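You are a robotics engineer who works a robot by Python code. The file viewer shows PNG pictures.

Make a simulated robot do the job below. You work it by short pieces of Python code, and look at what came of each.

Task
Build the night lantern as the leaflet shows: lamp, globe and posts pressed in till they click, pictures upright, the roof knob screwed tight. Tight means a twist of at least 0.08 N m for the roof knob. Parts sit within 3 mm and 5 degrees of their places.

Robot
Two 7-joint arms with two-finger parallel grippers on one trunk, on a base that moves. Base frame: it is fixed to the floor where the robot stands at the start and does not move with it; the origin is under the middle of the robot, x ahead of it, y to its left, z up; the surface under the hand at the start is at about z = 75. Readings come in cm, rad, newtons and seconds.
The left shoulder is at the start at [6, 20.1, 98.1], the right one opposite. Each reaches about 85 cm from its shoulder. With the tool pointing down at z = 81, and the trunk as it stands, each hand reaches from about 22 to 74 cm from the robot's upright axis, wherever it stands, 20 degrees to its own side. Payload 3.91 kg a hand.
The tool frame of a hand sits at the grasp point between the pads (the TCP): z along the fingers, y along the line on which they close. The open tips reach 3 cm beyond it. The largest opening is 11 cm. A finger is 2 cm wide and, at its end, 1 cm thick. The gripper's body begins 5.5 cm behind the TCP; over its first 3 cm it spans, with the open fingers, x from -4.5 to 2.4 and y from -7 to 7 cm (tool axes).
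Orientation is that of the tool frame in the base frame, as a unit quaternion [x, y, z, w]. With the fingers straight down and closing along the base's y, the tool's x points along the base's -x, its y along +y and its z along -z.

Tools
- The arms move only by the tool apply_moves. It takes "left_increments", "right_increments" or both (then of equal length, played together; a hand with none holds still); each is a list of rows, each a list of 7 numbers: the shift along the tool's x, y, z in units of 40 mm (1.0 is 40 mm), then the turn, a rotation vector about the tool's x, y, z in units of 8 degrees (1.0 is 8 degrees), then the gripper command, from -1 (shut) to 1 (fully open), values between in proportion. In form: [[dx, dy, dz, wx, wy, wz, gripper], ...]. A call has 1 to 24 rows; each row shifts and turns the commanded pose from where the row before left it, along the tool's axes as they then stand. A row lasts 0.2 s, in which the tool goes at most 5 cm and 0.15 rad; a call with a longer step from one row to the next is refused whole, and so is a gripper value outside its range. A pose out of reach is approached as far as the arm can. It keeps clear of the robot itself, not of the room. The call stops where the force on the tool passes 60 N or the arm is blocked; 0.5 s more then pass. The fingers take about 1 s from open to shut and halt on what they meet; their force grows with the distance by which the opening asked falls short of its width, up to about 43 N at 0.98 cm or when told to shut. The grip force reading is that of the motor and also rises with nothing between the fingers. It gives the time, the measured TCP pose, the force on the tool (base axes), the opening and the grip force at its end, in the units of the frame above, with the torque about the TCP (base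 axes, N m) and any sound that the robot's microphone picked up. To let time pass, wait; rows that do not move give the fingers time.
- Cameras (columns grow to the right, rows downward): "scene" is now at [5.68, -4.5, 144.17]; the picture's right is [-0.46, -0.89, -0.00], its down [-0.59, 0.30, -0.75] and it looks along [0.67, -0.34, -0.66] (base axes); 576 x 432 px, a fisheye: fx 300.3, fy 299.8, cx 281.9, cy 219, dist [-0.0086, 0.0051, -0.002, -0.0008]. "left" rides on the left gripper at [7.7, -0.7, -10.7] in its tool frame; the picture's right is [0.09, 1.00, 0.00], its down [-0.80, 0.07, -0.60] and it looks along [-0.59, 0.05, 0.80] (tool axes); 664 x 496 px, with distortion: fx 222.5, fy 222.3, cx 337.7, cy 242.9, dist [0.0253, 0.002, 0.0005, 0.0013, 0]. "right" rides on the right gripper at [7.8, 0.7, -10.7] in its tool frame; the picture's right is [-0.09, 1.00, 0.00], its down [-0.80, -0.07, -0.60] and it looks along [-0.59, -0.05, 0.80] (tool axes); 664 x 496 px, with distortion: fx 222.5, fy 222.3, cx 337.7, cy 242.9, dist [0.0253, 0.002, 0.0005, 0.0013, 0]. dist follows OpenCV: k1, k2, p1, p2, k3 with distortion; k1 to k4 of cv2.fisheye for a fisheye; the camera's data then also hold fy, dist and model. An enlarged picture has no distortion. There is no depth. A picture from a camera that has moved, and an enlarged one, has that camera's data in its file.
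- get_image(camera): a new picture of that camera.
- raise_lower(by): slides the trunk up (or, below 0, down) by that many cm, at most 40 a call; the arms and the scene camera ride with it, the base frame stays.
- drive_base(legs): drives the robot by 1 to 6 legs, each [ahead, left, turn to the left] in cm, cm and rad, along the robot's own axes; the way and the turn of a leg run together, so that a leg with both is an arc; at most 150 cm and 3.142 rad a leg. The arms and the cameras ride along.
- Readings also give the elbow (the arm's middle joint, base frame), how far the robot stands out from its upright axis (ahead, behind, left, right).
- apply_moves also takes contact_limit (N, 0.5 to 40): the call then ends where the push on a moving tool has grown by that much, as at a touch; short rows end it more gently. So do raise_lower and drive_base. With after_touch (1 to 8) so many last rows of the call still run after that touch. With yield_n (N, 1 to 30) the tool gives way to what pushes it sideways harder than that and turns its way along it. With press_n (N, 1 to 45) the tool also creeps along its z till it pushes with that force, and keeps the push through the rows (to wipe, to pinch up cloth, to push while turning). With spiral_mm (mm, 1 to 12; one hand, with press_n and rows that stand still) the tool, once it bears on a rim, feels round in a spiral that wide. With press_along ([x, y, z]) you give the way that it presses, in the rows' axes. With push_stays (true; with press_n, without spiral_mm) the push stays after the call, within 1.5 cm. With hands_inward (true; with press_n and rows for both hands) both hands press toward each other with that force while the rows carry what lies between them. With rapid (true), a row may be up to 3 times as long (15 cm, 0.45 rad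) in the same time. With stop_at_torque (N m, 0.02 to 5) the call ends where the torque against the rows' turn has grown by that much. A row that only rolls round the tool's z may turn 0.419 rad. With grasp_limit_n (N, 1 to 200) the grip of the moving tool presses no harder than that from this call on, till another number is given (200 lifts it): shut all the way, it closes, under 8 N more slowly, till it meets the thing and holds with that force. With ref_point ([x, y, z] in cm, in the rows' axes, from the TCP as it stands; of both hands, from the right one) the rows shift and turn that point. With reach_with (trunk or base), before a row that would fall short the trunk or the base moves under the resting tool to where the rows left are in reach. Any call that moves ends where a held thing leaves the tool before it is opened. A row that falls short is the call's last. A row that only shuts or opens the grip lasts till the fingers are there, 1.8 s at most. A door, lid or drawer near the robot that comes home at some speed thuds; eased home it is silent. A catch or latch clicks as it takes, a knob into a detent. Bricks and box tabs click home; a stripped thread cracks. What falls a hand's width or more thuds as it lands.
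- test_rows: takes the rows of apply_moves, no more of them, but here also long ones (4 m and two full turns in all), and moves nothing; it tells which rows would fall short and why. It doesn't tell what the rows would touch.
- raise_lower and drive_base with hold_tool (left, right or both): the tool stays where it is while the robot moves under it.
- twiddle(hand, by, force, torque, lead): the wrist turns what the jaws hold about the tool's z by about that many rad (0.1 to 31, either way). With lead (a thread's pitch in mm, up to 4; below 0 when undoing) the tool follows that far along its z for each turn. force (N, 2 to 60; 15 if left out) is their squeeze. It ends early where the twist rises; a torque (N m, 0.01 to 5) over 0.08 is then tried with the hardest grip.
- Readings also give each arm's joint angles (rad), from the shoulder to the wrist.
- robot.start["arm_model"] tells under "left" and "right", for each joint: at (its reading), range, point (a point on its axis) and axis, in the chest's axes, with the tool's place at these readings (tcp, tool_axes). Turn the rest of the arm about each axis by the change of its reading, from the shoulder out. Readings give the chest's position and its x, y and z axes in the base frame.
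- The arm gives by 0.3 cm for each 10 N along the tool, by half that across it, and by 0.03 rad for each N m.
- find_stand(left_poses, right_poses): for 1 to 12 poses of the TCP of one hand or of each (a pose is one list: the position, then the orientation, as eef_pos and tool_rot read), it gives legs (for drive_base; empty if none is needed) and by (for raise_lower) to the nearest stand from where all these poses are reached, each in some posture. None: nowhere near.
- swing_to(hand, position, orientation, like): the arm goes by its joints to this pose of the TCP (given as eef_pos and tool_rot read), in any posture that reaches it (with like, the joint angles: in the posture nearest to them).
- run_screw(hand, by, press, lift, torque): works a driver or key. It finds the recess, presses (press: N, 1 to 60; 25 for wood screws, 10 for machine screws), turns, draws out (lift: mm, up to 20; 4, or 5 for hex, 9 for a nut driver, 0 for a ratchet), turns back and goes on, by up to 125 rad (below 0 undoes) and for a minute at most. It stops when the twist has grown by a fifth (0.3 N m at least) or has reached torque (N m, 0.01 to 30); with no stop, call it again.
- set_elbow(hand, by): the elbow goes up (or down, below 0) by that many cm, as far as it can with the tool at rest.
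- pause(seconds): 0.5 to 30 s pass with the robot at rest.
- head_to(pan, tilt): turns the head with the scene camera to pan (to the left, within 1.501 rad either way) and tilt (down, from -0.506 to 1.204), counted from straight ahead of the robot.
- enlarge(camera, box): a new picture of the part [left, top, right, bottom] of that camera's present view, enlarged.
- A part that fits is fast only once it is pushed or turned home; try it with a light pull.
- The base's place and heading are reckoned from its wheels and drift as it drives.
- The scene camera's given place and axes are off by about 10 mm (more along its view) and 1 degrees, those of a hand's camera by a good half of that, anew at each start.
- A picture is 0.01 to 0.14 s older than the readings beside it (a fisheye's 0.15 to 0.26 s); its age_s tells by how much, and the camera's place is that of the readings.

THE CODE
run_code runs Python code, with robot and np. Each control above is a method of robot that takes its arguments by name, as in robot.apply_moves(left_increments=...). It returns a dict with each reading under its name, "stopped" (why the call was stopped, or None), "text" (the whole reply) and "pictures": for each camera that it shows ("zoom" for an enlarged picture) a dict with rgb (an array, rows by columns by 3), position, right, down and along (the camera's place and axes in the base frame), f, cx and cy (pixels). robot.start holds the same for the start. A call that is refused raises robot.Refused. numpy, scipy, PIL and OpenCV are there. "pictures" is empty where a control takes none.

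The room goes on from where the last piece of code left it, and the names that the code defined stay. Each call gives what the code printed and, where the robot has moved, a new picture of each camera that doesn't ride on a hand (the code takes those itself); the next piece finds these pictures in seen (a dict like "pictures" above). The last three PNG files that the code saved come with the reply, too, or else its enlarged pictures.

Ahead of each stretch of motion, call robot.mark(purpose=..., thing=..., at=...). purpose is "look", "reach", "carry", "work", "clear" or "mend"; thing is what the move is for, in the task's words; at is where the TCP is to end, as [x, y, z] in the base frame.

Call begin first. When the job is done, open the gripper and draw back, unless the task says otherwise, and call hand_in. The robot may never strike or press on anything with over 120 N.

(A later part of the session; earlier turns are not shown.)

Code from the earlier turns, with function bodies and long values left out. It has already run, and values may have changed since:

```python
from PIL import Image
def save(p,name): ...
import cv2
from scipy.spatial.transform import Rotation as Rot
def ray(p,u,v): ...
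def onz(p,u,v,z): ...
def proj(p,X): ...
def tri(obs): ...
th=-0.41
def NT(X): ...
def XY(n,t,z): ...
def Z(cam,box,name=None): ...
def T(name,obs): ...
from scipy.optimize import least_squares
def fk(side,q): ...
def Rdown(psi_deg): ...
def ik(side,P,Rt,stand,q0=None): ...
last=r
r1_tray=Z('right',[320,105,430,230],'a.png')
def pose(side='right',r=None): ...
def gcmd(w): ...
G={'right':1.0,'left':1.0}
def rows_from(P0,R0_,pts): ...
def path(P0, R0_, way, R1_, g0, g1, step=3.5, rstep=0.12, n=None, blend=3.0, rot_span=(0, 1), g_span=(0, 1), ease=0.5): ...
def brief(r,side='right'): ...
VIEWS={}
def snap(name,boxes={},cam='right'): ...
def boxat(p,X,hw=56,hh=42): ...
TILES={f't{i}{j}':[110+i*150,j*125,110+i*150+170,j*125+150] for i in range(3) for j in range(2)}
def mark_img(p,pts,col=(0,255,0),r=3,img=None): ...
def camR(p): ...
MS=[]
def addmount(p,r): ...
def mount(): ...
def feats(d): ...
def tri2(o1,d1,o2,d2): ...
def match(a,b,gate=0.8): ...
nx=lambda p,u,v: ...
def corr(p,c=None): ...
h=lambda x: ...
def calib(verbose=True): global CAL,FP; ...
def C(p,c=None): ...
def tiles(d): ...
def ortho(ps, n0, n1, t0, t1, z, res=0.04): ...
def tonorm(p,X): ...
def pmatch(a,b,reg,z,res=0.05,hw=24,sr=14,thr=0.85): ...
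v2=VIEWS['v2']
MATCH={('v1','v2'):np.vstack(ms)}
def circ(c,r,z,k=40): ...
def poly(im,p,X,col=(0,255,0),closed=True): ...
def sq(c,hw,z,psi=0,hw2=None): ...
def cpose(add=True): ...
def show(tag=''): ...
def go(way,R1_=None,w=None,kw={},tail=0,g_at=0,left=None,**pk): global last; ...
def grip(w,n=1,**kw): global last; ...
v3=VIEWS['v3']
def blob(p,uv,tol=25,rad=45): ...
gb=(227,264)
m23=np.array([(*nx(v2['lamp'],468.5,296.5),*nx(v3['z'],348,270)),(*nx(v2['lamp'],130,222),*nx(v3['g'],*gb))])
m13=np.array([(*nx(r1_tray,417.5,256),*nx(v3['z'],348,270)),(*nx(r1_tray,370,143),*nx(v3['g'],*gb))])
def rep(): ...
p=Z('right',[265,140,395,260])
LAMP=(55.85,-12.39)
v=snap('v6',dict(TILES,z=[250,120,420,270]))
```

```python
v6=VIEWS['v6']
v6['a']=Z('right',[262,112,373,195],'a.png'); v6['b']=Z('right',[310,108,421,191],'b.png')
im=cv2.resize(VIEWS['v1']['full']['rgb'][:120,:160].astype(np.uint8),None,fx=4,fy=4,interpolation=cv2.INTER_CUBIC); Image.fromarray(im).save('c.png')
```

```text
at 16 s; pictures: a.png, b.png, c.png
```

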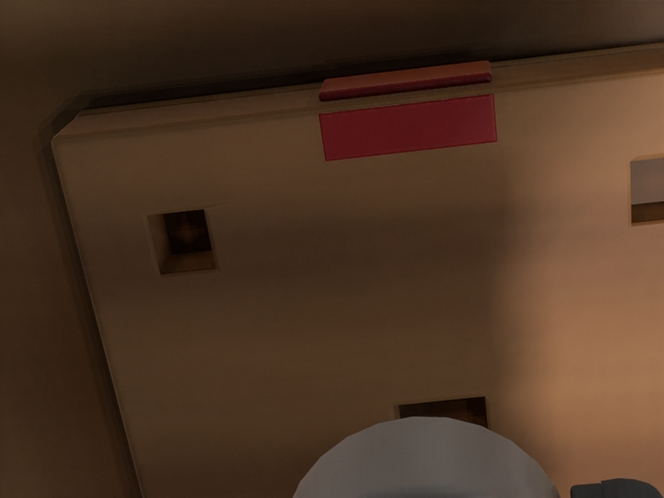

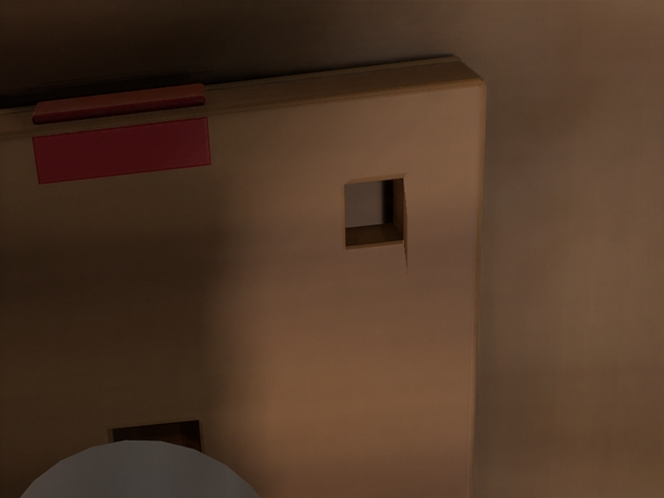

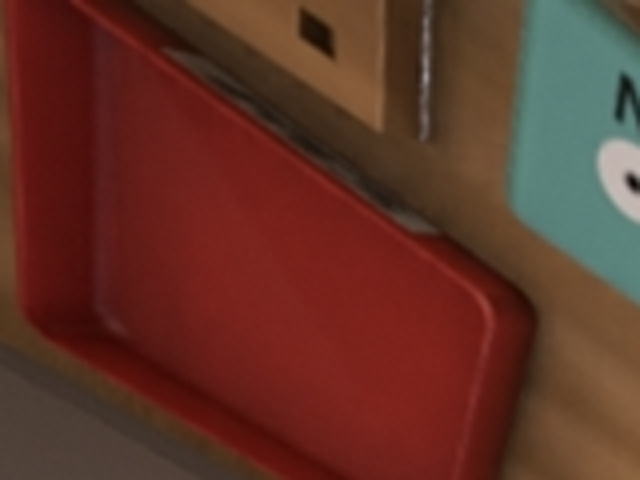

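```python
A,B=C(v6['a']),C(v6['b'])
FRh=[(147,215),(205,208),(218,268),(160,274)]; FLh=[(344,184),(404,177),(404,241),(345,248)]
for z in (76.6,76.9,77.2,77.5):
    fr=np.array([NT(onz(A,*p,z))[:2] for p in FRh]); fl=np.array([NT(onz(B,*p,z))[:2] for p in FLh])
    a,b=fr.mean(0),fl.mean(0); d=b-a; ps=np.arctan2(-d[0],d[1]); e=np.array([np.cos(ps),np.sin(ps)]); pitch=np.linalg.norm(d)
    cen=(a+b)/2+e*pitch/2
    ce=np.array([NT(onz(A,*p,z))[:2] for p in [(395,405),(486,396)]])
    cr=np.array([NT(onz(A,53,140,z))[:2],NT(onz(B,486,84,z))[:2]]); d2=cr[1]-cr[0]
    print(z,'FR',a,'FL',b,'pitch %.2f psi %.2f'%(pitch,np.degrees(ps)),'cen',cen,'hole',np.linalg.norm(fl-np.roll(fl,1,0),axis=1),'cw %.2f'%np.linalg.norm(ce[0]-ce[1]),ce.mean(0)+e*np.linalg.norm(ce[0]-ce[1])/2,'plate %.2f %.2f'%(np.linalg.norm(d2),np.degrees(np.arctan2(-d2[0],d2[1]))))
    print('    BL pred',b+e*pitch,'v1 sees',NT(onz(C(VIEWS['v1']['full']),(317-1.5)/4,(32-1.5)/4,z))[:2])
print('bottom corner', [NT(onz(B,457,56,z)) for z in (74.9,75.2,75.5)], NT(onz(B,486,84,77)))
# lamp in the hand
P,Rm=cpose(); o,d=ray(C(v6['z']),325,350)
for zt in (0.5,0.65,0.8):
    ol,dl=Rm.T@(o-P),Rm.T@d; print(ol+dl*(zt-ol[2])/dl[2])
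```

```text
76.6 FR [ 63.39 -72.42] FL [ 62.68 -64.15] pitch 8.30 psi 4.88 cen [ 67.17 -67.93] hole [1.03 1.01 1.03 1.02] cw 1.72 [ 67.18 -67.91] plate 11.91 4.69
    BL pred [ 70.95 -63.44] v1 sees [ 71.08 -64.34]
76.9 FR [ 63.31 -72.36] FL [ 62.61 -64.19] pitch 8.20 psi 4.88 cen [ 67.05 -67.93] hole [1.02 0.99 1.01 1.  ] cw 1.69 [ 67.05 -67.91] plate 11.76 4.69
    BL pred [ 70.78 -63.49] v1 sees [ 70.96 -64.14]
77.2 FR [ 63.23 -72.3 ] FL [ 62.54 -64.24] pitch 8.10 psi 4.88 cen [ 66.92 -67.93] hole [1.01 0.98 1.   0.99] cw 1.67 [ 66.93 -67.91] plate 11.62 4.69
    BL pred [ 70.61 -63.55] v1 sees [ 70.84 -63.93]
77.5 FR [ 63.15 -72.25] FL [ 62.47 -64.28] pitch 8.00 psi 4.88 cen [ 66.8  -67.92] hole [0.99 0.97 0.99 0.98] cw 1.65 [ 66.8 -67.9] plate 11.47 4.69
    BL pred [ 70.44 -63.6 ] v1 sees [ 70.72 -63.72]
bottom corner [array([ 60.58, -62.67,  74.9 ]), array([ 60.54, -62.73,  75.2 ]), array([ 60.5 , -62.79,  75.5 ])] [ 60.69 -62.57  77.  ]
[ 0.16 -0.    0.5 ]
[ 0.07 -0.01  0.65]
[-0.03 -0.02  0.8 ]
at 16 s; pictures: none, as the robot has not moved
```

```python
CEN=np.array([66.8,-67.92]); PSI=4.85
go([XY(66.87,-67.92,86),XY(66.87,-67.92,83.0)],Rdown(PSI),step=2.5)
v=snap('v7',dict(a=[255,140,366,223],b=[310,135,421,218],z=[250,130,420,270])); save(v['a'],'a.png'); save(v['b'],'b.png'); save(v['z'],'c.png')
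```

```text
t 17.4 NT [ 66.72 -67.83  82.95] psi 4.96 tilt [ 0.14 -0.08] F [-0.13  0.05 -0.2 ] M [-0.01, 0.01, 0.03] w 3.19 gf 42.7 stop None
    ["right joints allow a turn about the tool's z of: [4.363, -2.618]"]
  cam-pose  [ 66.79 -68.    82.93] psi 4.93 tilt [ 0.16 -0.14]
at 17 s; pictures: scene, a.png, b.png, c.png
```

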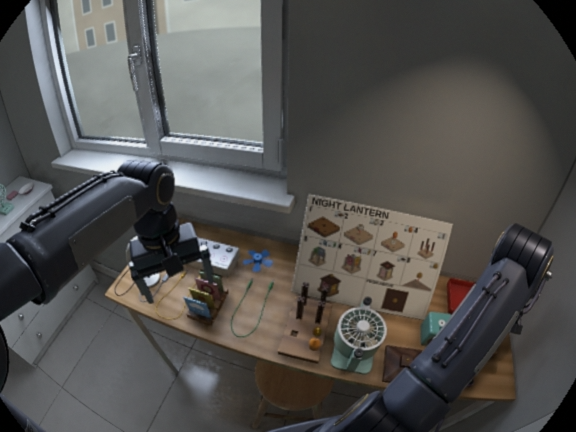

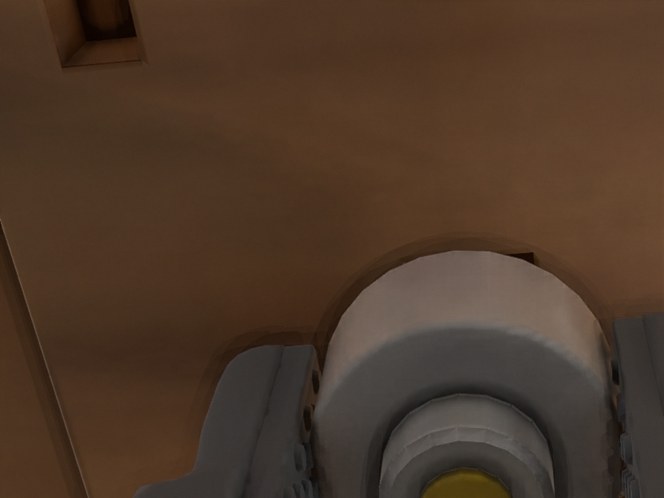

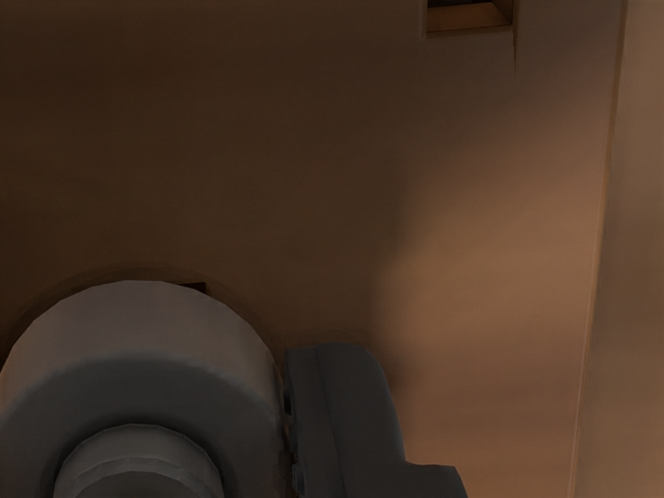

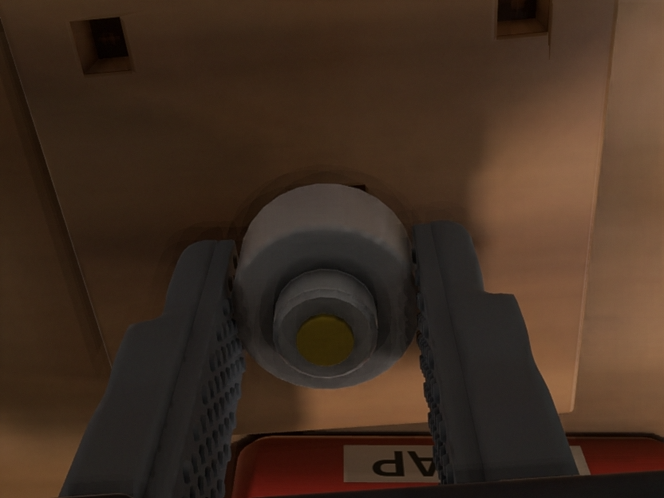

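```python
v7=VIEWS['v7']
v7['a2']=Z('right',[245,100,356,183],'a.png'); v7['b2']=Z('right',[320,95,431,178],'b.png')
A7,B7=C(v7['a']),C(v7['b'])
for z in (77.2,77.5,77.8):
    a=np.mean([NT(onz(A7,*p,z))[:2] for p in [(62,68),(144,61)]],0); b=np.mean([NT(onz(B7,*p,z))[:2] for p in [(425,39),(514,31)]],0)
    d=b-a; ps=np.arctan2(-d[0],d[1]); e=np.array([np.cos(ps),np.sin(ps)]); pitch=np.linalg.norm(d)
    k=NT(onz(A7,533,253,z))[:2]; f_=np.array([-e[1],e[0]])
    print(z,pitch,np.degrees(ps),(a+b)/2+e*(pitch/2-0.495),'from corner',k+0.825*e-0.825*f_)
print('lamp top',NT(onz(C(v7['z']),325,341,82.93-0.65)))
```

```text
77.2 8.202564286708155 4.717315720059661 [ 66.96 -68.03] from corner [ 66.91 -67.99]
77.5 8.054352040386703 4.717315720059649 [ 66.81 -68.02] from corner [ 66.79 -68.  ]
77.8 7.906139794065225 4.717315720059706 [ 66.66 -68.02] from corner [ 66.67 -68.01]
lamp top [ 66.76 -68.03  82.28]
at 17 s; pictures: a.png, b.png
```

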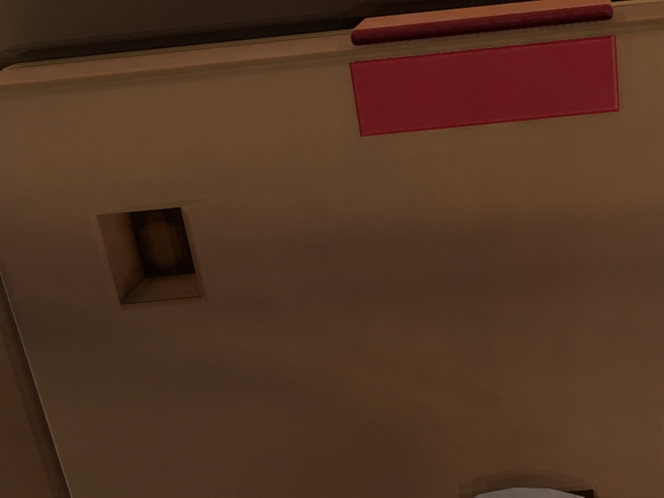

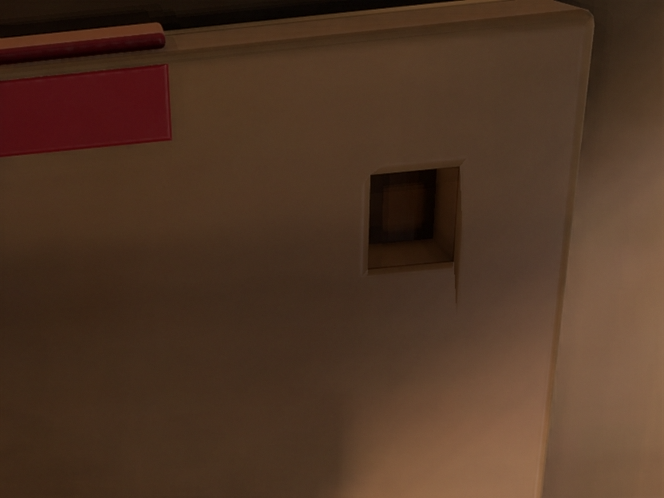

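```python
P,Rm=cpose(); p=NT(P)
go([XY(p[0],p[1],80.7)],Rdown(4.8),kw=dict(contact_limit=6),n=6,ease=0)
```

```text
t 19.0 NT [ 66.79 -67.75  80.74] psi 4.96 tilt [ 0.17 -0.19] F [ 3.2 -2.1  1.7] M [-0.08, -0.05, 0.0] w 3.19 gf 43.4 stop None
    ["right joints allow a turn about the tool's z of: [4.363, -2.618]"]
  cam-pose  [ 66.82 -67.92  80.71] psi 5.10 tilt [ 0.28 -0.04]
at 19 s; pictures: scene
```

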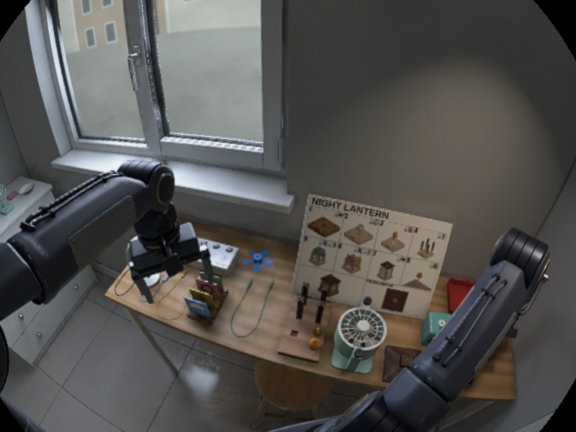

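```python
robot.mark(purpose='work',thing='lamp',at=list(map(float,XY(66.82,-67.95,80.3))))
def press(F,n=4,**kw):
    global last
    last=robot.apply_moves(right_increments=[[0,0,0,0,0,0,G['right']]]*n,press_n=F,**kw); brief(last); show(); return last
press(20,5)
v=snap('v8',dict(z=[250,130,420,270])); save(v['z'],'a.png')
```

```text
t 20.2 NT [ 66.87 -67.85  80.74] psi 4.96 tilt [0.11 0.03] F [-1.57  2.37 20.4 ] M [0.14, 0.06, 0.04] w 3.19 gf 42.9 stop None
    ["right joints allow a turn about the tool's z of: [4.363, -2.618]", 'heard: snap']
  cam-pose  [ 66.86 -67.95  80.68] psi 5.05 tilt [0.18 0.01]
at 20 s; pictures: scene, a.png
```

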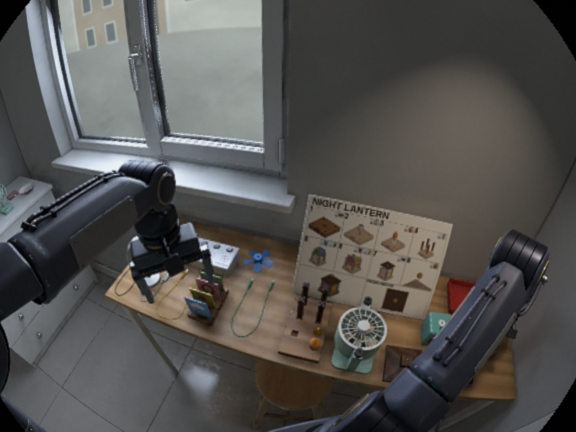

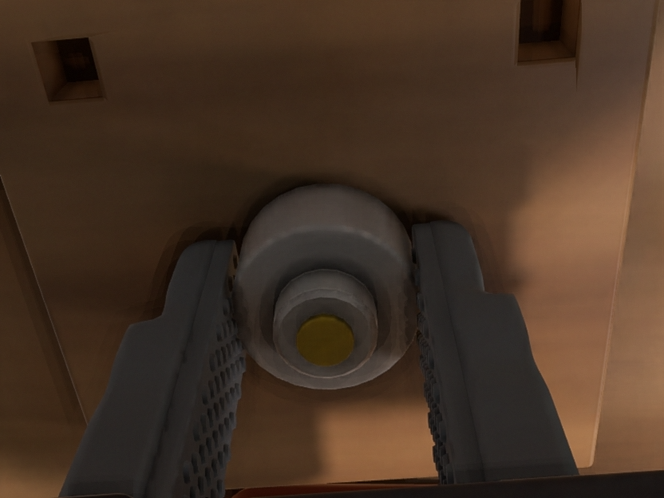

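```python
def up(d,n=2,tail=2,**kw):
    global last
    last=robot.apply_moves(right_increments=[[0,0,-d/4/n,0,0,0,G['right']]]*n+[[0,0,0,0,0,0,G['right']]]*tail,**kw); brief(last); show(); return last
up(0.2,contact_limit=4)
```

```text
t 21.1 NT [ 66.86 -67.84  80.74] psi 4.96 tilt [0.22 0.06] F [ 2.87 -1.59  1.4 ] M [0.1, -0.02, 0.01] w 3.19 gf 42.7 stop stopped in row 2 (right hand): the force on the tool changed by as much as was asked; the commanded pose now lies on the row's line, as far along as the tool got
    ["right joints allow a turn about the tool's z of: [4.363, -2.618]", "stopped in row 2 (right hand): the force on the tool changed by as much as was asked; the commanded pose now lies on the row's line, as far along as the tool got"]
  cam-pose  [ 66.85 -67.94  80.67] psi 5.04 tilt [ 0.2 -0. ]
at 21 s; pictures: scene
```

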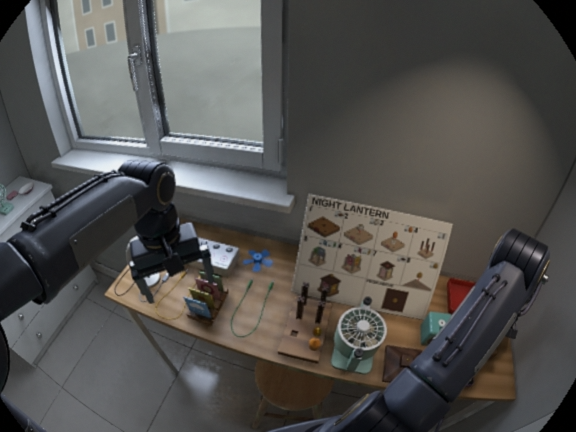

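```python
up(0.17,n=1,tail=2)
```

```text
t 21.8 NT [ 66.67 -67.84  80.7 ] psi 5.08 tilt [0.08 0.14] F [ 2.03 -0.65 -4.6 ] M [-0.02, -0.06, -0.02] w 3.19 gf 43.1 stop None
    ["right joints allow a turn about the tool's z of: [4.363, -2.618]"]
  cam-pose  [ 66.64 -67.87  80.66] psi 5.07 tilt [0.13 0.14]
at 22 s; pictures: scene
```

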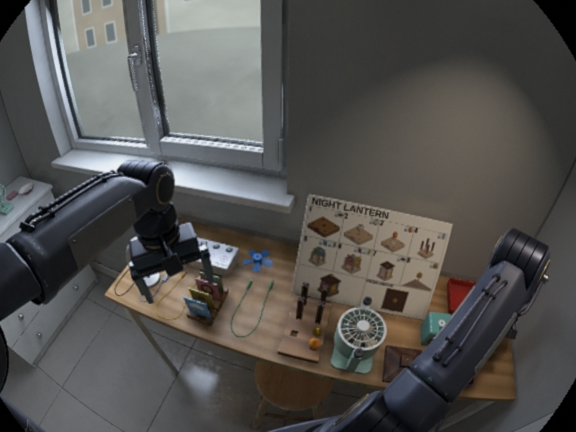

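```python
def go(way,R1_=None,w=None,kw={},tail=0,g_at=0,left=None,pre=None,**pk):
    global last
    P0,R0_=cpose()
    if R1_ is None: R1_=R0_
    rows=[]
    if pre is not None: G['right']=gcmd(pre); rows=[[0,0,0,0,0,0,G['right']]]
    g0=G['right']; g1=g0 if w is None else gcmd(w)
    pts=path(P0,R0_,way,R1_,g1,g1,**pk); pts=[(P,Rr,g1 if i>=g_at else g0) for i,(P,Rr,g) in enumerate(pts)]
    rows=rows+rows_from(P0,R0_,pts)+[[0,0,0,0,0,0,g1]]*tail
    lrows=left(len(rows)) if left else None
    if len(rows)>24: print('rows',len(rows))
    for i in range(0,len(rows),24):
        ex={'left_increments':lrows[i:i+24]} if left else {}
        last=robot.apply_moves(right_increments=rows[i:i+24],**ex,**kw)
        if last['stopped']: break
    G['right']=g1; brief(last); show(); return last
def brief(r,side='right'):
    P,Rm=pose(side,r); a=np.degrees(np.arctan2(-Rm[1,0],-Rm[0,0])-th)
    print('t',r['time'],'NT',NT(P),'F',NT(r[side+'_force']),'M',r[side+'_moment'],'w',r[side+'_gripper_width'],'gf',r[side+'_grip_force'],'q',r[side+'_joint angles'])
    extra=[l for l in r['text'].split('\n') if not any(l.startswith(k) for k in ('time','left_','right_','trunk travel','robot x','stands out','chest','head pan','right joints'))]
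    if extra: print('   ',extra)
    elif r['stopped']: print('   ',r['stopped'])
def mk(purpose,thing,n,t,z): robot.mark(purpose=purpose,thing=thing,at=[round(float(x),2) for x in XY(n,t,z)])
GLOBE=(53.65,-18.6)
mk('clear','lamp',66.7,-67.9,80.7); grip(4.8)
v=snap('v9',dict(z=[250,120,420,270])); save(v['z'],'c.png')
mk('reach','globe',*GLOBE,79.9)
go([XY(66.64,-67.87,91),XY(*GLOBE,91),XY(*GLOBE,84)],Rdown(2.2),step=4.3,blend=5,rot_span=(0.2,0.85))
v=snap('v10',dict(z=[270,140,400,250])); save(v['z'],'a.png'); save(v['full'],'b.png')
```

```text
t 23.4 NT [ 66.71 -67.85  80.7 ] F [0.06 0.35 0.  ] M [0.02, 0.03, 0.0] w 4.81 gf 0.0 q [1.335, 0.723, -0.321, 1.234, 0.265, 0.867, -0.977]
  cam-pose  [ 66.68 -67.88  80.66] psi 5.06 tilt [0.06 0.12]
t 27.6 NT [ 53.96 -18.82  84.19] F [-0.59 -0.91 -0.4 ] M [0.0, 0.01, -0.02] w 4.81 gf 0.1 q [0.119, 0.466, -0.206, 2.182, -0.574, 0.466, 0.969]
  cam-pose  [ 53.86 -18.64  84.26] psi 2.05 tilt [-0.23 -0.37]
at 28 s; pictures: scene, c.png, a.png, b.png
```

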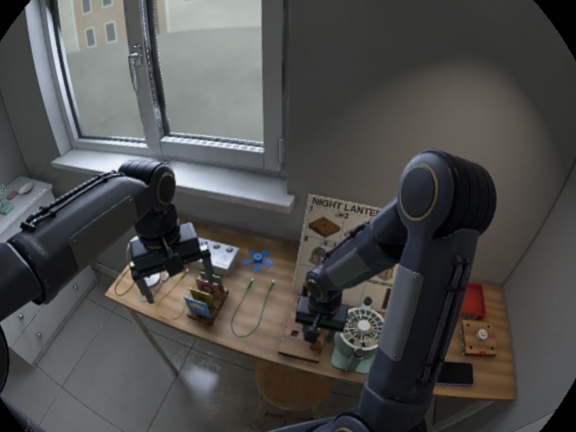

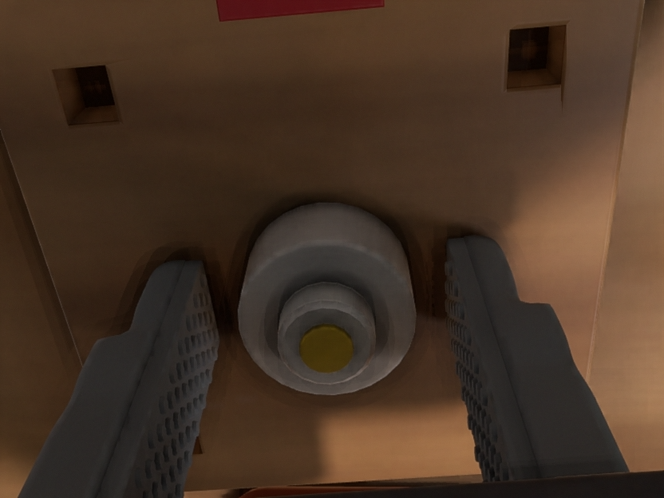

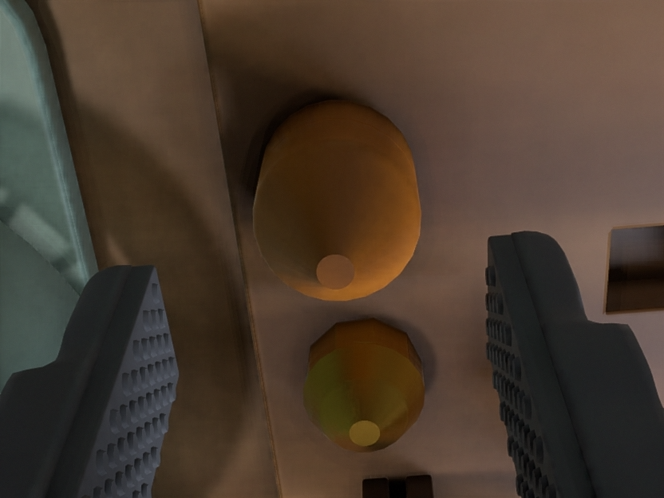

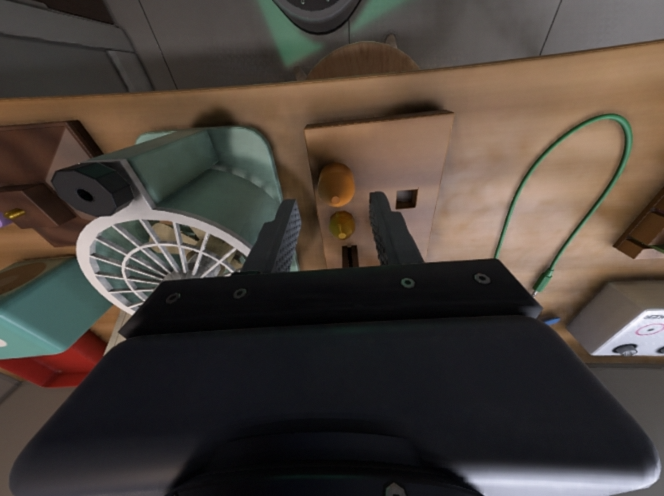

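```python
v10=VIEWS['v10']; p=v10['z']
T('globe all',[(C(r1_tray),370,143),(C(v2['lamp']),130,222),(C(v3['g']),*gb),(C(p),335,272)])
T('globe 3,10',[(C(v3['g']),*gb),(C(p),335,272)])
T('knob',[(C(r1_tray),306,209),(C(v2['lamp']),203,412),(C(p),364,433)])
for z in (80.3,80.5,80.7): print(NT(onz(C(p),335,272,z)))
c=NT(onz(C(p),335,272,80.5))[:2]
im=p['rgb'].astype(np.uint8).copy()
poly(im,p,circ(c,1.5,78.7));poly(im,p,circ(c,1.5,76.5),(255,0,0)); Image.fromarray(im).save('a.png')
p=v3['g']; c=NT(onz(C(p),*gb,80.5))[:2]; im=p['rgb'].astype(np.uint8).copy()
poly(im,p,circ(c,1.5,78.7));poly(im,p,circ(c,1.5,76.5),(255,0,0)); Image.fromarray(im).save('b.png')
p=VIEWS['v9']['z']; print([NT(onz(C(p),326,349,z)) for z in (79.9,80.05,80.2)])
c=NT(onz(C(p),326,349,80.05))[:2]; im=p['rgb'].astype(np.uint8).copy()
poly(im,p,circ(c,1.7,79.05));poly(im,p,circ(c,1.7,77.4),(255,0,0))
for sx in (-1,1):
  for sy in (-1,1):
    a=np.radians(PSI); poly(im,p,sq(c+4*np.array([sx*np.cos(a)-sy*np.sin(a),sx*np.sin(a)+sy*np.cos(a)]),0.5,77.5,PSI))
Image.fromarray(im).save('c.png')
```

```text
globe all [ 41.77 -38.43  80.56] NT [ 53.63 -18.59  80.56] [0.04 0.06 0.09 0.06]
globe 3,10 [ 41.73 -38.37  80.73] NT [ 53.56 -18.56  80.73] [0.07 0.07]
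knob [ 45.8  -39.8   78.87] NT [ 57.87 -18.25  78.87] [0.02 0.02 0.03]
[ 53.7  -18.56  80.3 ]
[ 53.6  -18.56  80.5 ]
[ 53.51 -18.55  80.7 ]
[array([ 66.66, -67.94,  79.9 ]), array([ 66.57, -67.93,  80.05]), array([ 66.47, -67.93,  80.2 ])]
at 28 s; pictures: a.png, b.png, c.png
```

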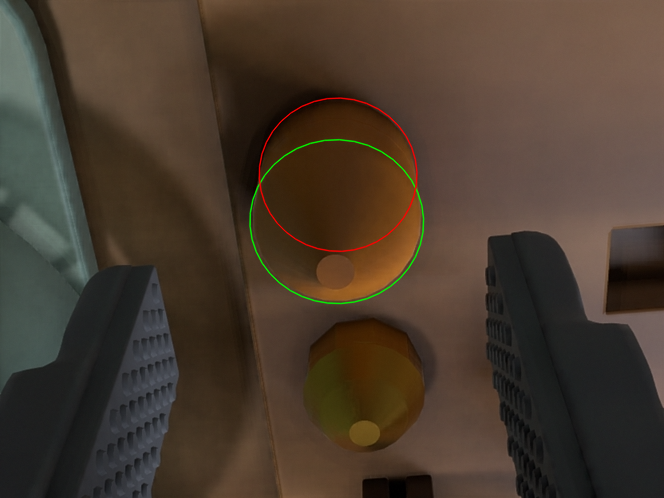

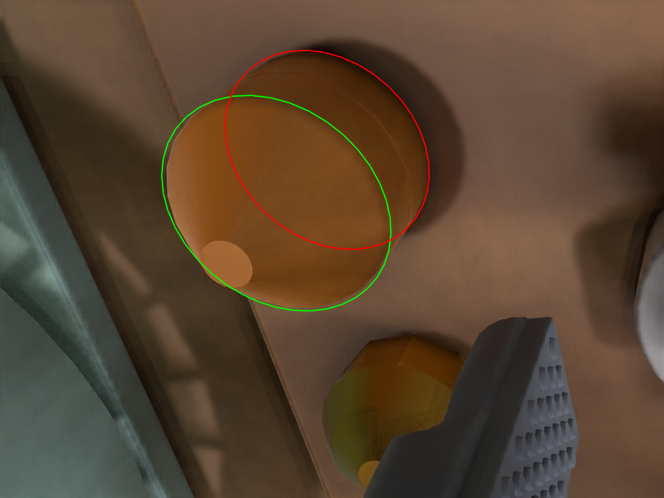

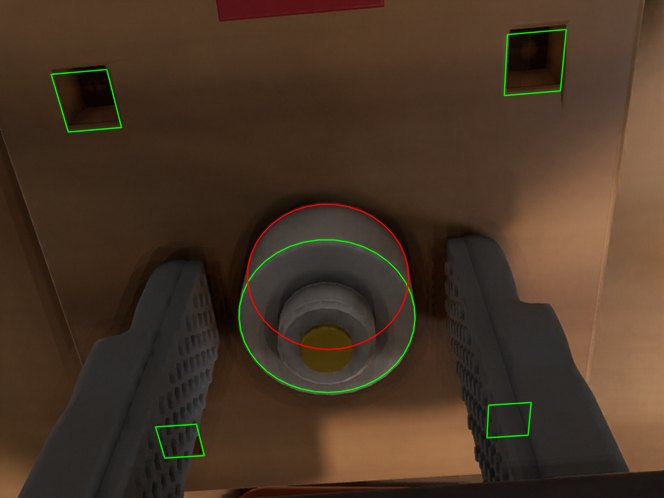

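```python
go([XY(53.63,-18.57,79.95)],Rdown(2.2),n=4)
if abs(last['right_force'][2])<3:
    grip(0,grasp_limit_n=30)
v=snap('v11',dict(z=[270,170,400,270])); save(v['z'],'a.png')
```

```text
t 28.8 NT [ 53.81 -18.52  79.82] F [-1.21  0.02  0.4 ] M [0.09, 0.0, 0.0] w 4.81 gf 0.0 q [0.112, 0.621, -0.272, 2.176, -0.623, 0.295, 1.023]
  cam-pose  [ 53.83 -18.59  79.92] psi 2.03 tilt [0.11 0.27]
t 30.2 NT [ 53.79 -18.48  79.84] F [-1.12  0.06  2.5 ] M [0.01, 0.0, 0.01] w 2.76 gf 26.9 q [0.112, 0.621, -0.269, 2.173, -0.62, 0.302, 1.021]
  cam-pose  [ 53.78 -18.46  79.81] psi 1.91 tilt [-0.04  0.18]
at 30 s; pictures: scene, a.png
```

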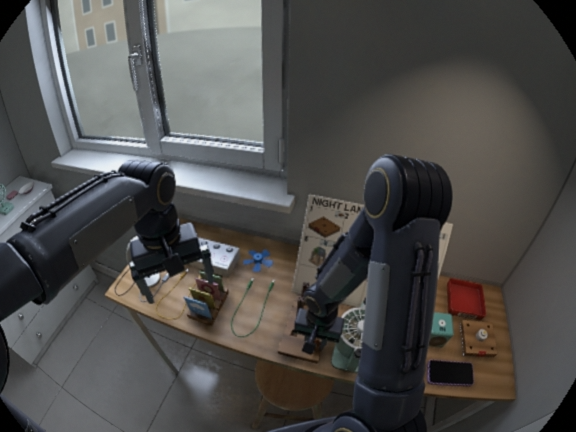

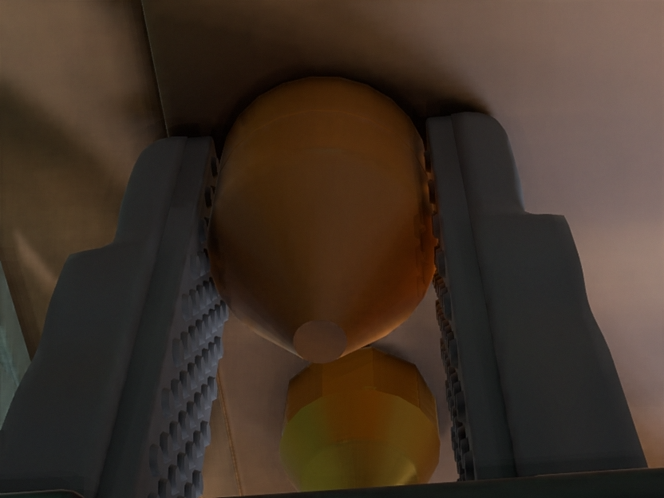

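```python
def inhand(p,u,v_,zt):
    mt,mR=mount(); Rm=camR(p)@mR.T; P=np.array(p['position'])-Rm@mt
    o,d=ray(C(p),u,v_); ol,dl=Rm.T@(o-P),Rm.T@d; return ol+dl*(zt-ol[2])/dl[2]
print([inhand(VIEWS['v11']['z'],319,341,zt) for zt in (-0.6,-0.75,-0.9)])
mk('carry','globe',66.7,-67.9,82.6)
go([XY(53.78,-18.46,92),XY(66.7,-67.92,92),XY(66.7,-67.92,85.3)],Rdown(PSI),step=4.3,blend=5,rot_span=(0.2,0.85))
v=snap('v12',dict(z=[255,120,415,260])); save(v['z'],'a.png'); save(Z('scene',[272,300,342,365]),'b.png')
```

```text
[array([ 0.01, -0.07, -0.6 ]), array([ 0.12, -0.05, -0.75]), array([ 0.23, -0.04, -0.9 ])]
t 34.6 NT [ 66.81 -67.86  85.07] F [0.83 0.36 0.5 ] M [0.04, -0.01, 0.0] w 2.76 gf 27.3 q [1.279, 0.648, -0.407, 1.237, 0.302, 0.956, -0.993]
  cam-pose  [ 66.89 -67.91  85.16] psi 4.86 tilt [0.19 0.19]
at 35 s; pictures: scene, a.png, b.png
```

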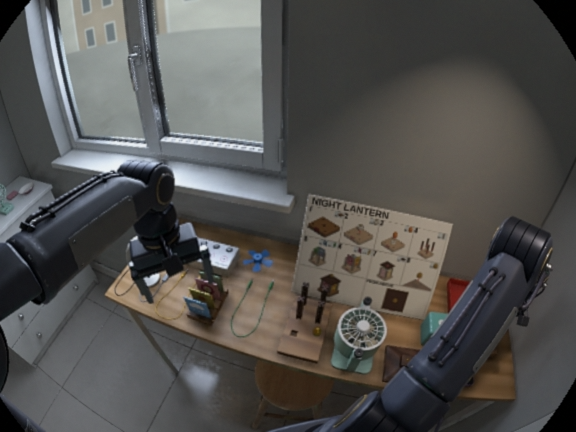

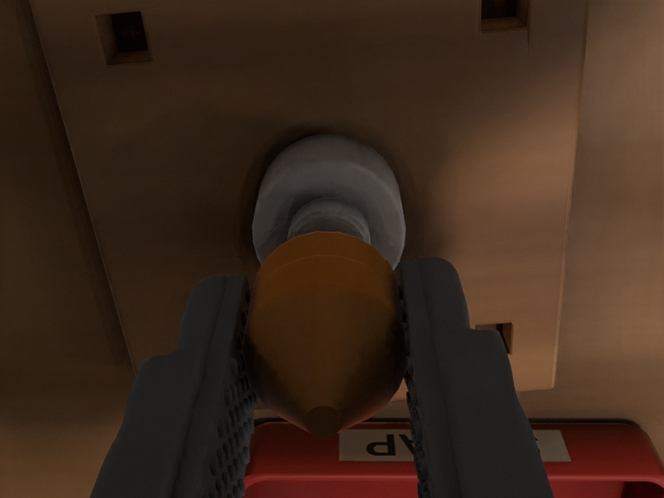

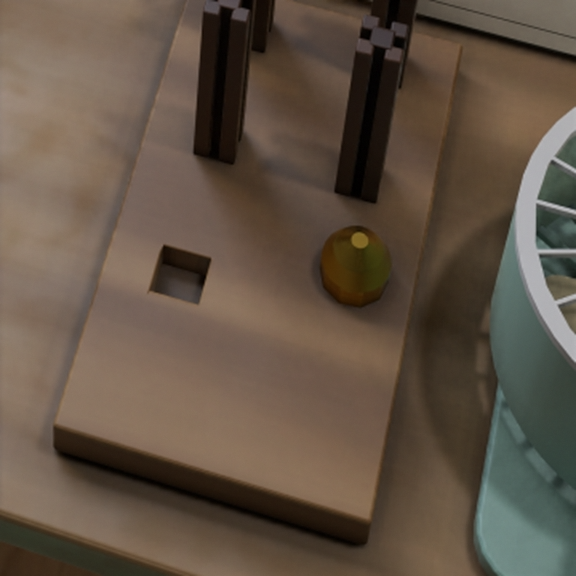

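```python
def L2(c,psi,x,y):
    a=np.radians(psi); return np.array([c[0]+x*np.cos(a)-y*np.sin(a),c[1]+x*np.sin(a)+y*np.cos(a)])
def fitplate(obs,z0=77.6,sz=0.15):
    # obs: (picture,u,v,x,y,dz) with x ahead, y left in the plate's frame
    def f(q): return np.r_[np.concatenate([(proj(C(p),XY(*L2(q[:2],q[2],x,y),q[3]+dz))[0]-[u,v_])/p['f']/0.0015 for p,u,v_,x,y,dz in obs]),(q[3]-z0)/sz]
    s=least_squares(f,[66.6,-67.9,4.85,z0]); print('plate',s.x,'res',s.fun); return s.x
p=VIEWS['v12']['z']
q=fitplate([(p,108,65,-3.5,-4.5,0),(p,153,60,-3.5,-3.5,0),(p,97,16,-4.5,-4.5,0),(p,142,11,-4.5,-3.5,0),(p,481,32,-3.5,3.5,0),(p,528,27,-3.5,4.5,0),(p,513,322,3.5,4.5,0)])
gt=NT(onz(C(p),322,421,85.16+0.75)); print('globe',gt)
im=p['rgb'].astype(np.uint8).copy()
poly(im,p,circ(q[:2],1.7,q[3]+1.6));poly(im,p,circ(q[:2],1.7,q[3]),(255,0,0))
poly(im,p,circ(gt[:2],1.47,gt[2]-4.0),(0,200,255));poly(im,p,circ(gt[:2],1.47,gt[2]-1.8),(0,200,255))
Image.fromarray(im).save('a.png')
```

```text
plate [ 66.55 -67.91   4.85  77.52] res [-0.1   0.93  0.53  1.62 -1.37 -1.3   0.64 -0.86 -0.09  0.04  0.56  0.57 -0.19 -1.08 -0.51]
globe [ 66.78 -67.99  85.91]
at 35 s; pictures: a.png
```

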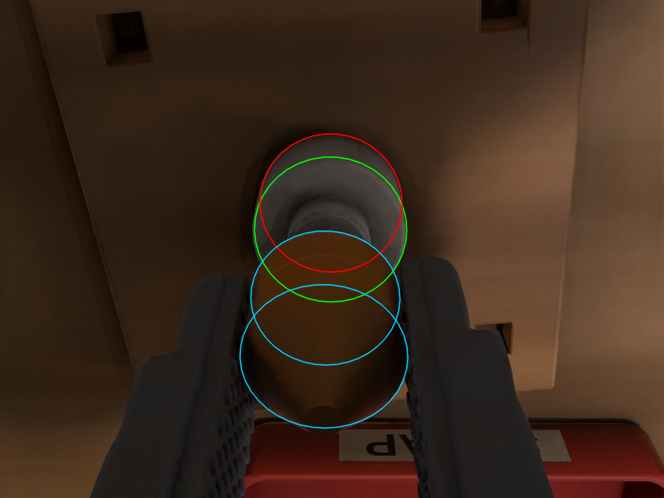

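```python
P,Rm=cpose(); p=NT(P); tn,tt_=p[0]-0.22,p[1]+0.06
go([XY(tn,tt_,84.2),XY(tn,tt_,82.4)],Rdown(PSI),kw=dict(contact_limit=6),n=6,ease=0,blend=0.3)
v=snap('v13',dict(z=[255,120,415,260])); save(v['z'],'a.png')
```

```text
t 36.3 NT [ 66.61 -67.88  83.12] F [0.  0.  1.7] M [0.01, 0.01, -0.01] w 2.76 gf 27.2 q [1.295, 0.679, -0.394, 1.244, 0.312, 0.916, -1.007]
    ["stopped in row 6 (right hand): the force on the tool changed by as much as was asked; the commanded pose now lies on the row's line, as far along as the tool got"]
  cam-pose  [ 66.53 -67.91  83.23] psi 4.82 tilt [0.09 0.16]
at 36 s; pictures: scene, a.png
```

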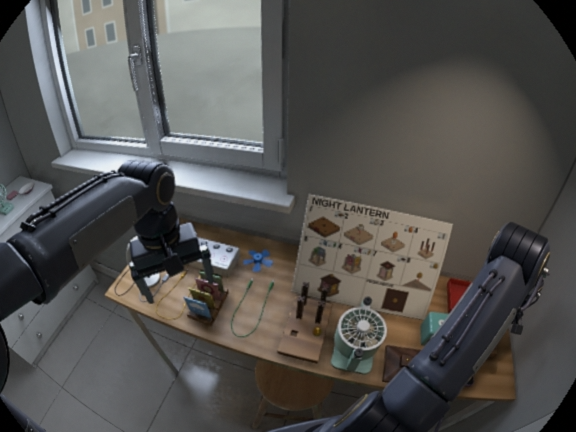

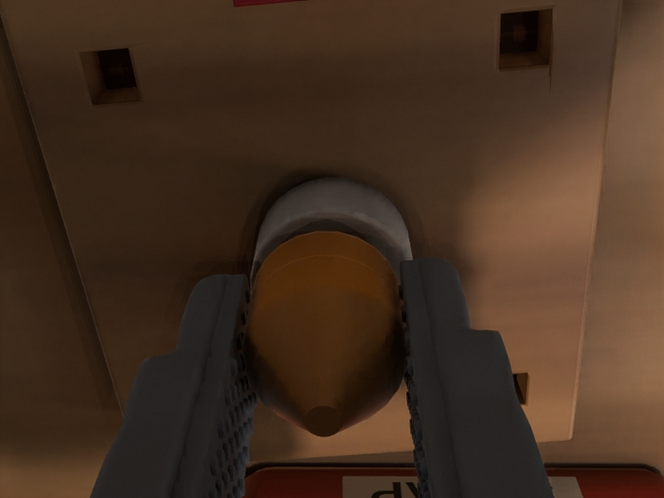

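```python
mk('work','globe',66.55,-67.9,82.5)
press(20,4,spiral_mm=2.5)
v=snap('v14',dict(z=[255,120,415,260])); save(v['z'],'a.png')
```

```text
t 41.1 NT [ 66.75 -67.8   82.36] F [0.17 0.62 2.2 ] M [0.0, -0.03, -0.01] w 2.76 gf 27.1 q [1.29, 0.7, -0.394, 1.232, 0.307, 0.913, -0.995]
    ['the right tool went since the first touch: [0.25, -0.01, -0.79]', 'heard: snap, pop', 'stopped in row 4 (right hand): it sank and bears again, or is held from two sides; the commanded pose is now the measured one']
  cam-pose  [ 66.78 -67.79  82.46] psi 4.81 tilt [-0.11  0.02]
at 41 s; pictures: scene, a.png
```

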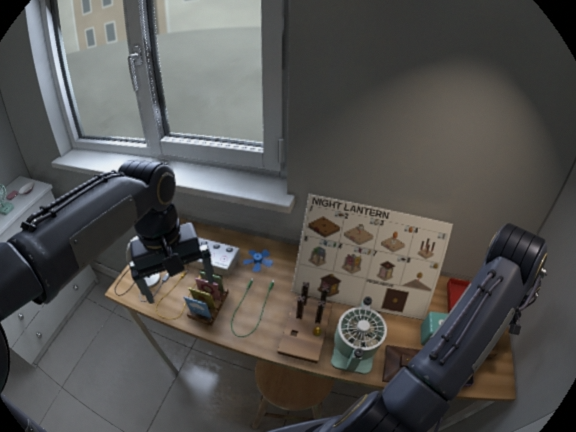

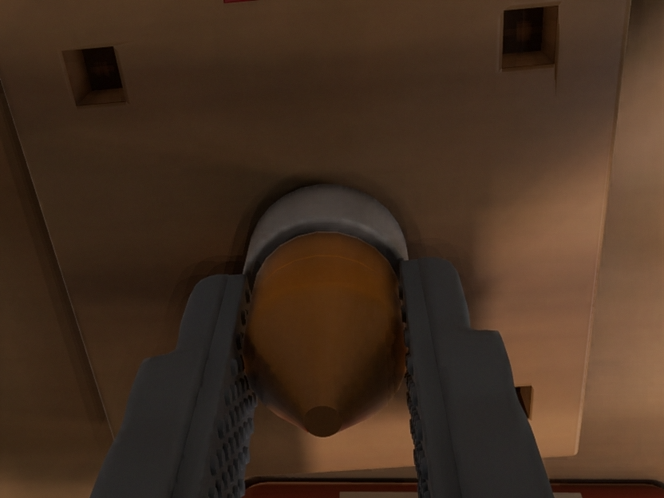

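```python
up(0.2,n=1,tail=2)
v=snap('v15',dict(z=[255,120,415,260])); save(v['z'],'a.png')
```

```text
t 41.7 NT [ 66.75 -67.89  82.52] F [ 0.28  1.1  -0.9 ] M [0.01, 0.02, 0.0] w 2.76 gf 27.3 q [1.29, 0.7, -0.394, 1.23, 0.305, 0.916, -0.993]
  cam-pose  [ 66.84 -67.89  82.67] psi 4.90 tilt [-0.3  -0.04]
at 42 s; pictures: scene, a.png
```

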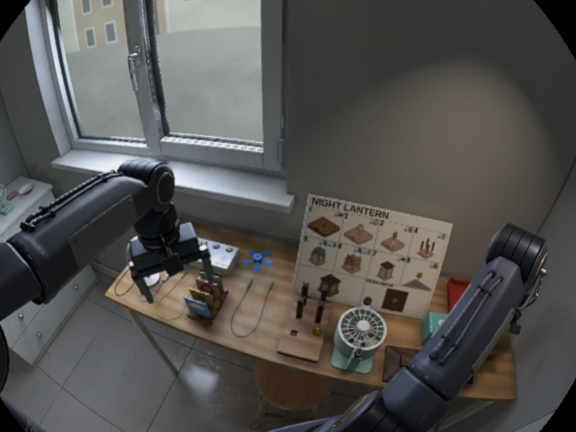

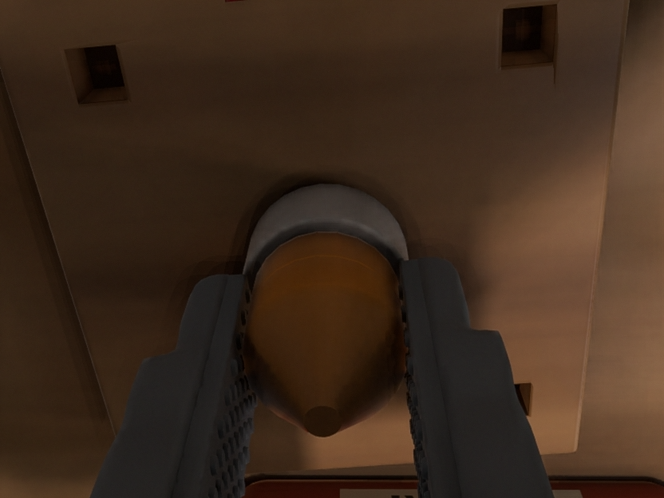

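```python
def shift(a,b,box,sr=12):
    x0,y0,x1,y1=box; f=lambda p:cv2.GaussianBlur(p['rgb'].astype(np.float32).mean(2),(0,0),1.2)
    A,B=f(a),f(b); rr=cv2.matchTemplate(B[y0-sr:y1+sr,x0-sr:x1+sr],A[y0:y1,x0:x1],cv2.TM_CCOEFF_NORMED)
    i,j=np.unravel_index(rr.argmax(),rr.shape)
    return np.array([j-sr+.5*(rr[i,j-1]-rr[i,j+1])/(rr[i,j-1]+rr[i,j+1]-2*rr[i,j]),i-sr+.5*(rr[i-1,j]-rr[i+1,j])/(rr[i-1,j]+rr[i+1,j]-2*rr[i,j])]),rr.max()
a,b=VIEWS['v14']['z'],VIEWS['v15']['z']
print('lamp',shift(a,b,(255,165,400,212)),'holeFR',shift(a,b,(50,35,140,115)),'holeBL',shift(a,b,(522,375,545,430)),'corner',shift(a,b,(555,430,600,470)))
X=XY(65.0,-67.9,78); print('expected for a still lamp',proj(C(b),X)-proj(C(a),X))
X=onz(C(a),95,75,77.55); print('expected hole',proj(C(b),X)-proj(C(a),X))
save(Z('right',[285,150,385,225]),'a.png')
```

```text
lamp (array([ 0.84, -1.58]), np.float32(0.9926764)) holeFR (array([ 2.07, -1.56]), np.float32(0.9980092)) holeBL (array([-0.86, -2.72]), np.float32(0.9971189)) corner (array([-0.81, -3.21]), np.float32(0.9981395))
expected for a still lamp [[ 5.46 -6.81]]
expected hole [[ 8.3  -6.48]]
at 42 s; pictures: a.png
```

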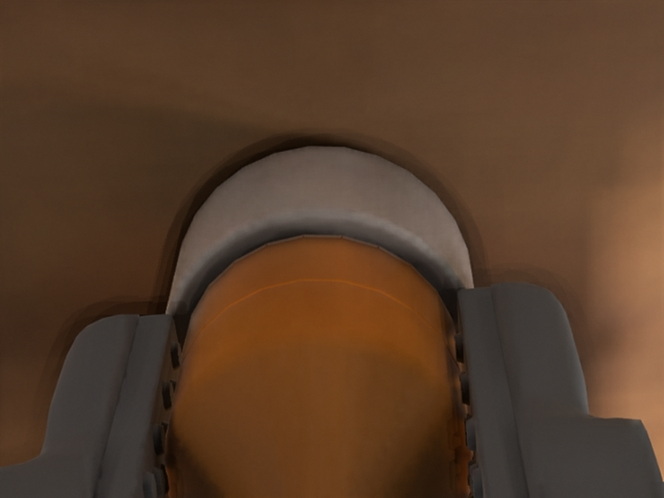

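```python
def toolpose(p):
    mt,mR=mount(); Rm=camR(p)@mR.T; return np.array(p['position'])-Rm@mt,Rm
def rel(p,X):
    P,Rm=toolpose(p); return Rm.T@(X-P)
def sub(p,pts,win=4):
    g=cv2.GaussianBlur(p['rgb'].astype(np.float32).mean(2),(0,0),0.8); return pts
for nm,pts in [('v13',[(81,53),(128,48),(140,101),(92,105),(501,13),(552,9),(549,65),(499,69),(528,372),(525,403)]),('v15',[(65,51),(116,45),(129,100),(79,104),(503,8),(556,4),(554,63),(501,67),(532,383),(529,416)])]:
    p=VIEWS[nm]['z']; xy=[(-4.5,-4.5),(-4.5,-3.5),(-3.5,-3.5),(-3.5,-4.5),(-4.5,3.5),(-4.5,4.5),(-3.5,4.5),(-3.5,3.5),(3.5,4.5),(4.5,4.5)]
    q=fitplate([(p,*a,*b,0) for a,b in zip(pts,xy)],77.55); print(nm,'lamp shoulder in tool',rel(p,XY(q[0],q[1],q[3]+1.6)),'globe tip',inhand(p,322,421,-0.75))
    im=p['rgb'].astype(np.uint8).copy(); poly(im,p,circ(q[:2],1.7,q[3]+1.6));poly(im,p,circ(q[:2],1.7,q[3]),(255,0,0)); Image.fromarray(im).save(nm+'.png')
```

```text
plate [ 66.49 -67.83   4.77  77.53] res [-2.36 -1.18  1.43 -0.96  1.64  0.69  0.31  1.03 -1.41 -0.1   1.19 -0.92  0.3   0.6  -1.36  1.11 -0.07 -0.99  0.49  0.84 -0.11]
v13 lamp shoulder in tool [0.03 0.07 4.09] globe tip [ 0.1  -0.07 -0.75]
plate [ 66.6  -67.9    4.88  77.66] res [-1.54 -1.68  0.62 -0.8   0.8   1.2  -0.46  1.67 -0.81  0.42  2.17 -0.6   0.21  0.7  -0.84  1.38 -0.36 -1.95  0.11 -0.96  0.72]
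v15 lamp shoulder in tool [0.22 0.01 3.41] globe tip [ 0.1  -0.07 -0.75]
at 42 s; pictures: v13.png, v15.png
```

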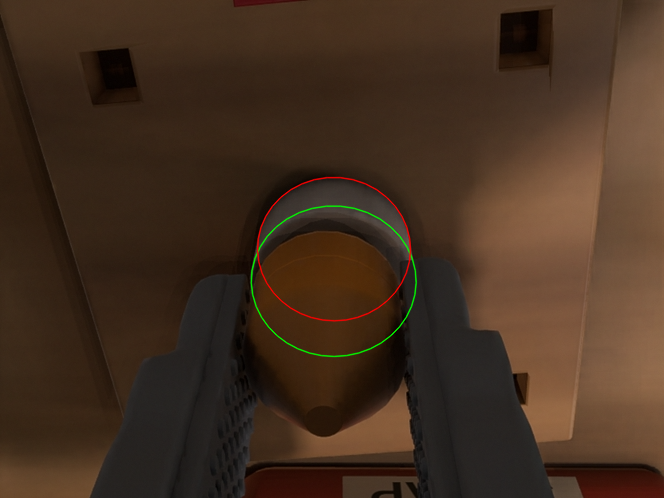

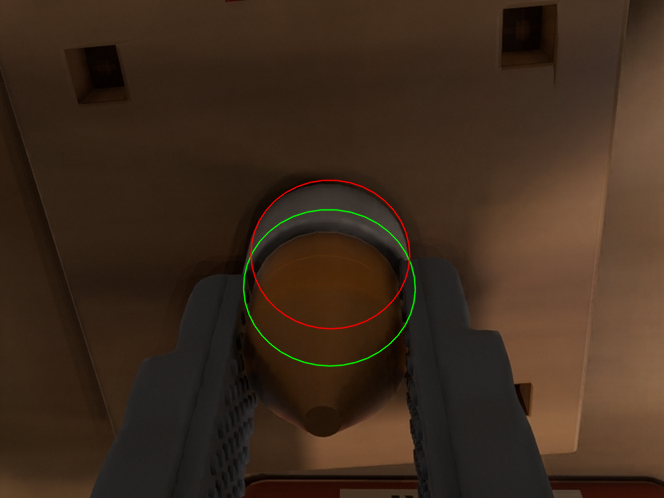

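```python
mk('mend','globe',66.75,-67.85,82.5)
up(1.1,n=2,tail=0)
v=snap('v16',dict(z=[255,120,415,260])); save(v['z'],'a.png')
```

```text
t 43.3 NT [ 66.78 -67.87  83.59] F [0.31 0.79 0.6 ] M [0.01, 0.01, -0.01] w 2.76 gf 26.7 q [1.283, 0.677, -0.4, 1.236, 0.298, 0.932, -0.988]
  cam-pose  [ 66.77 -67.86  83.71] psi 4.87 tilt [-0.34  0.04]
at 43 s; pictures: scene, a.png
```

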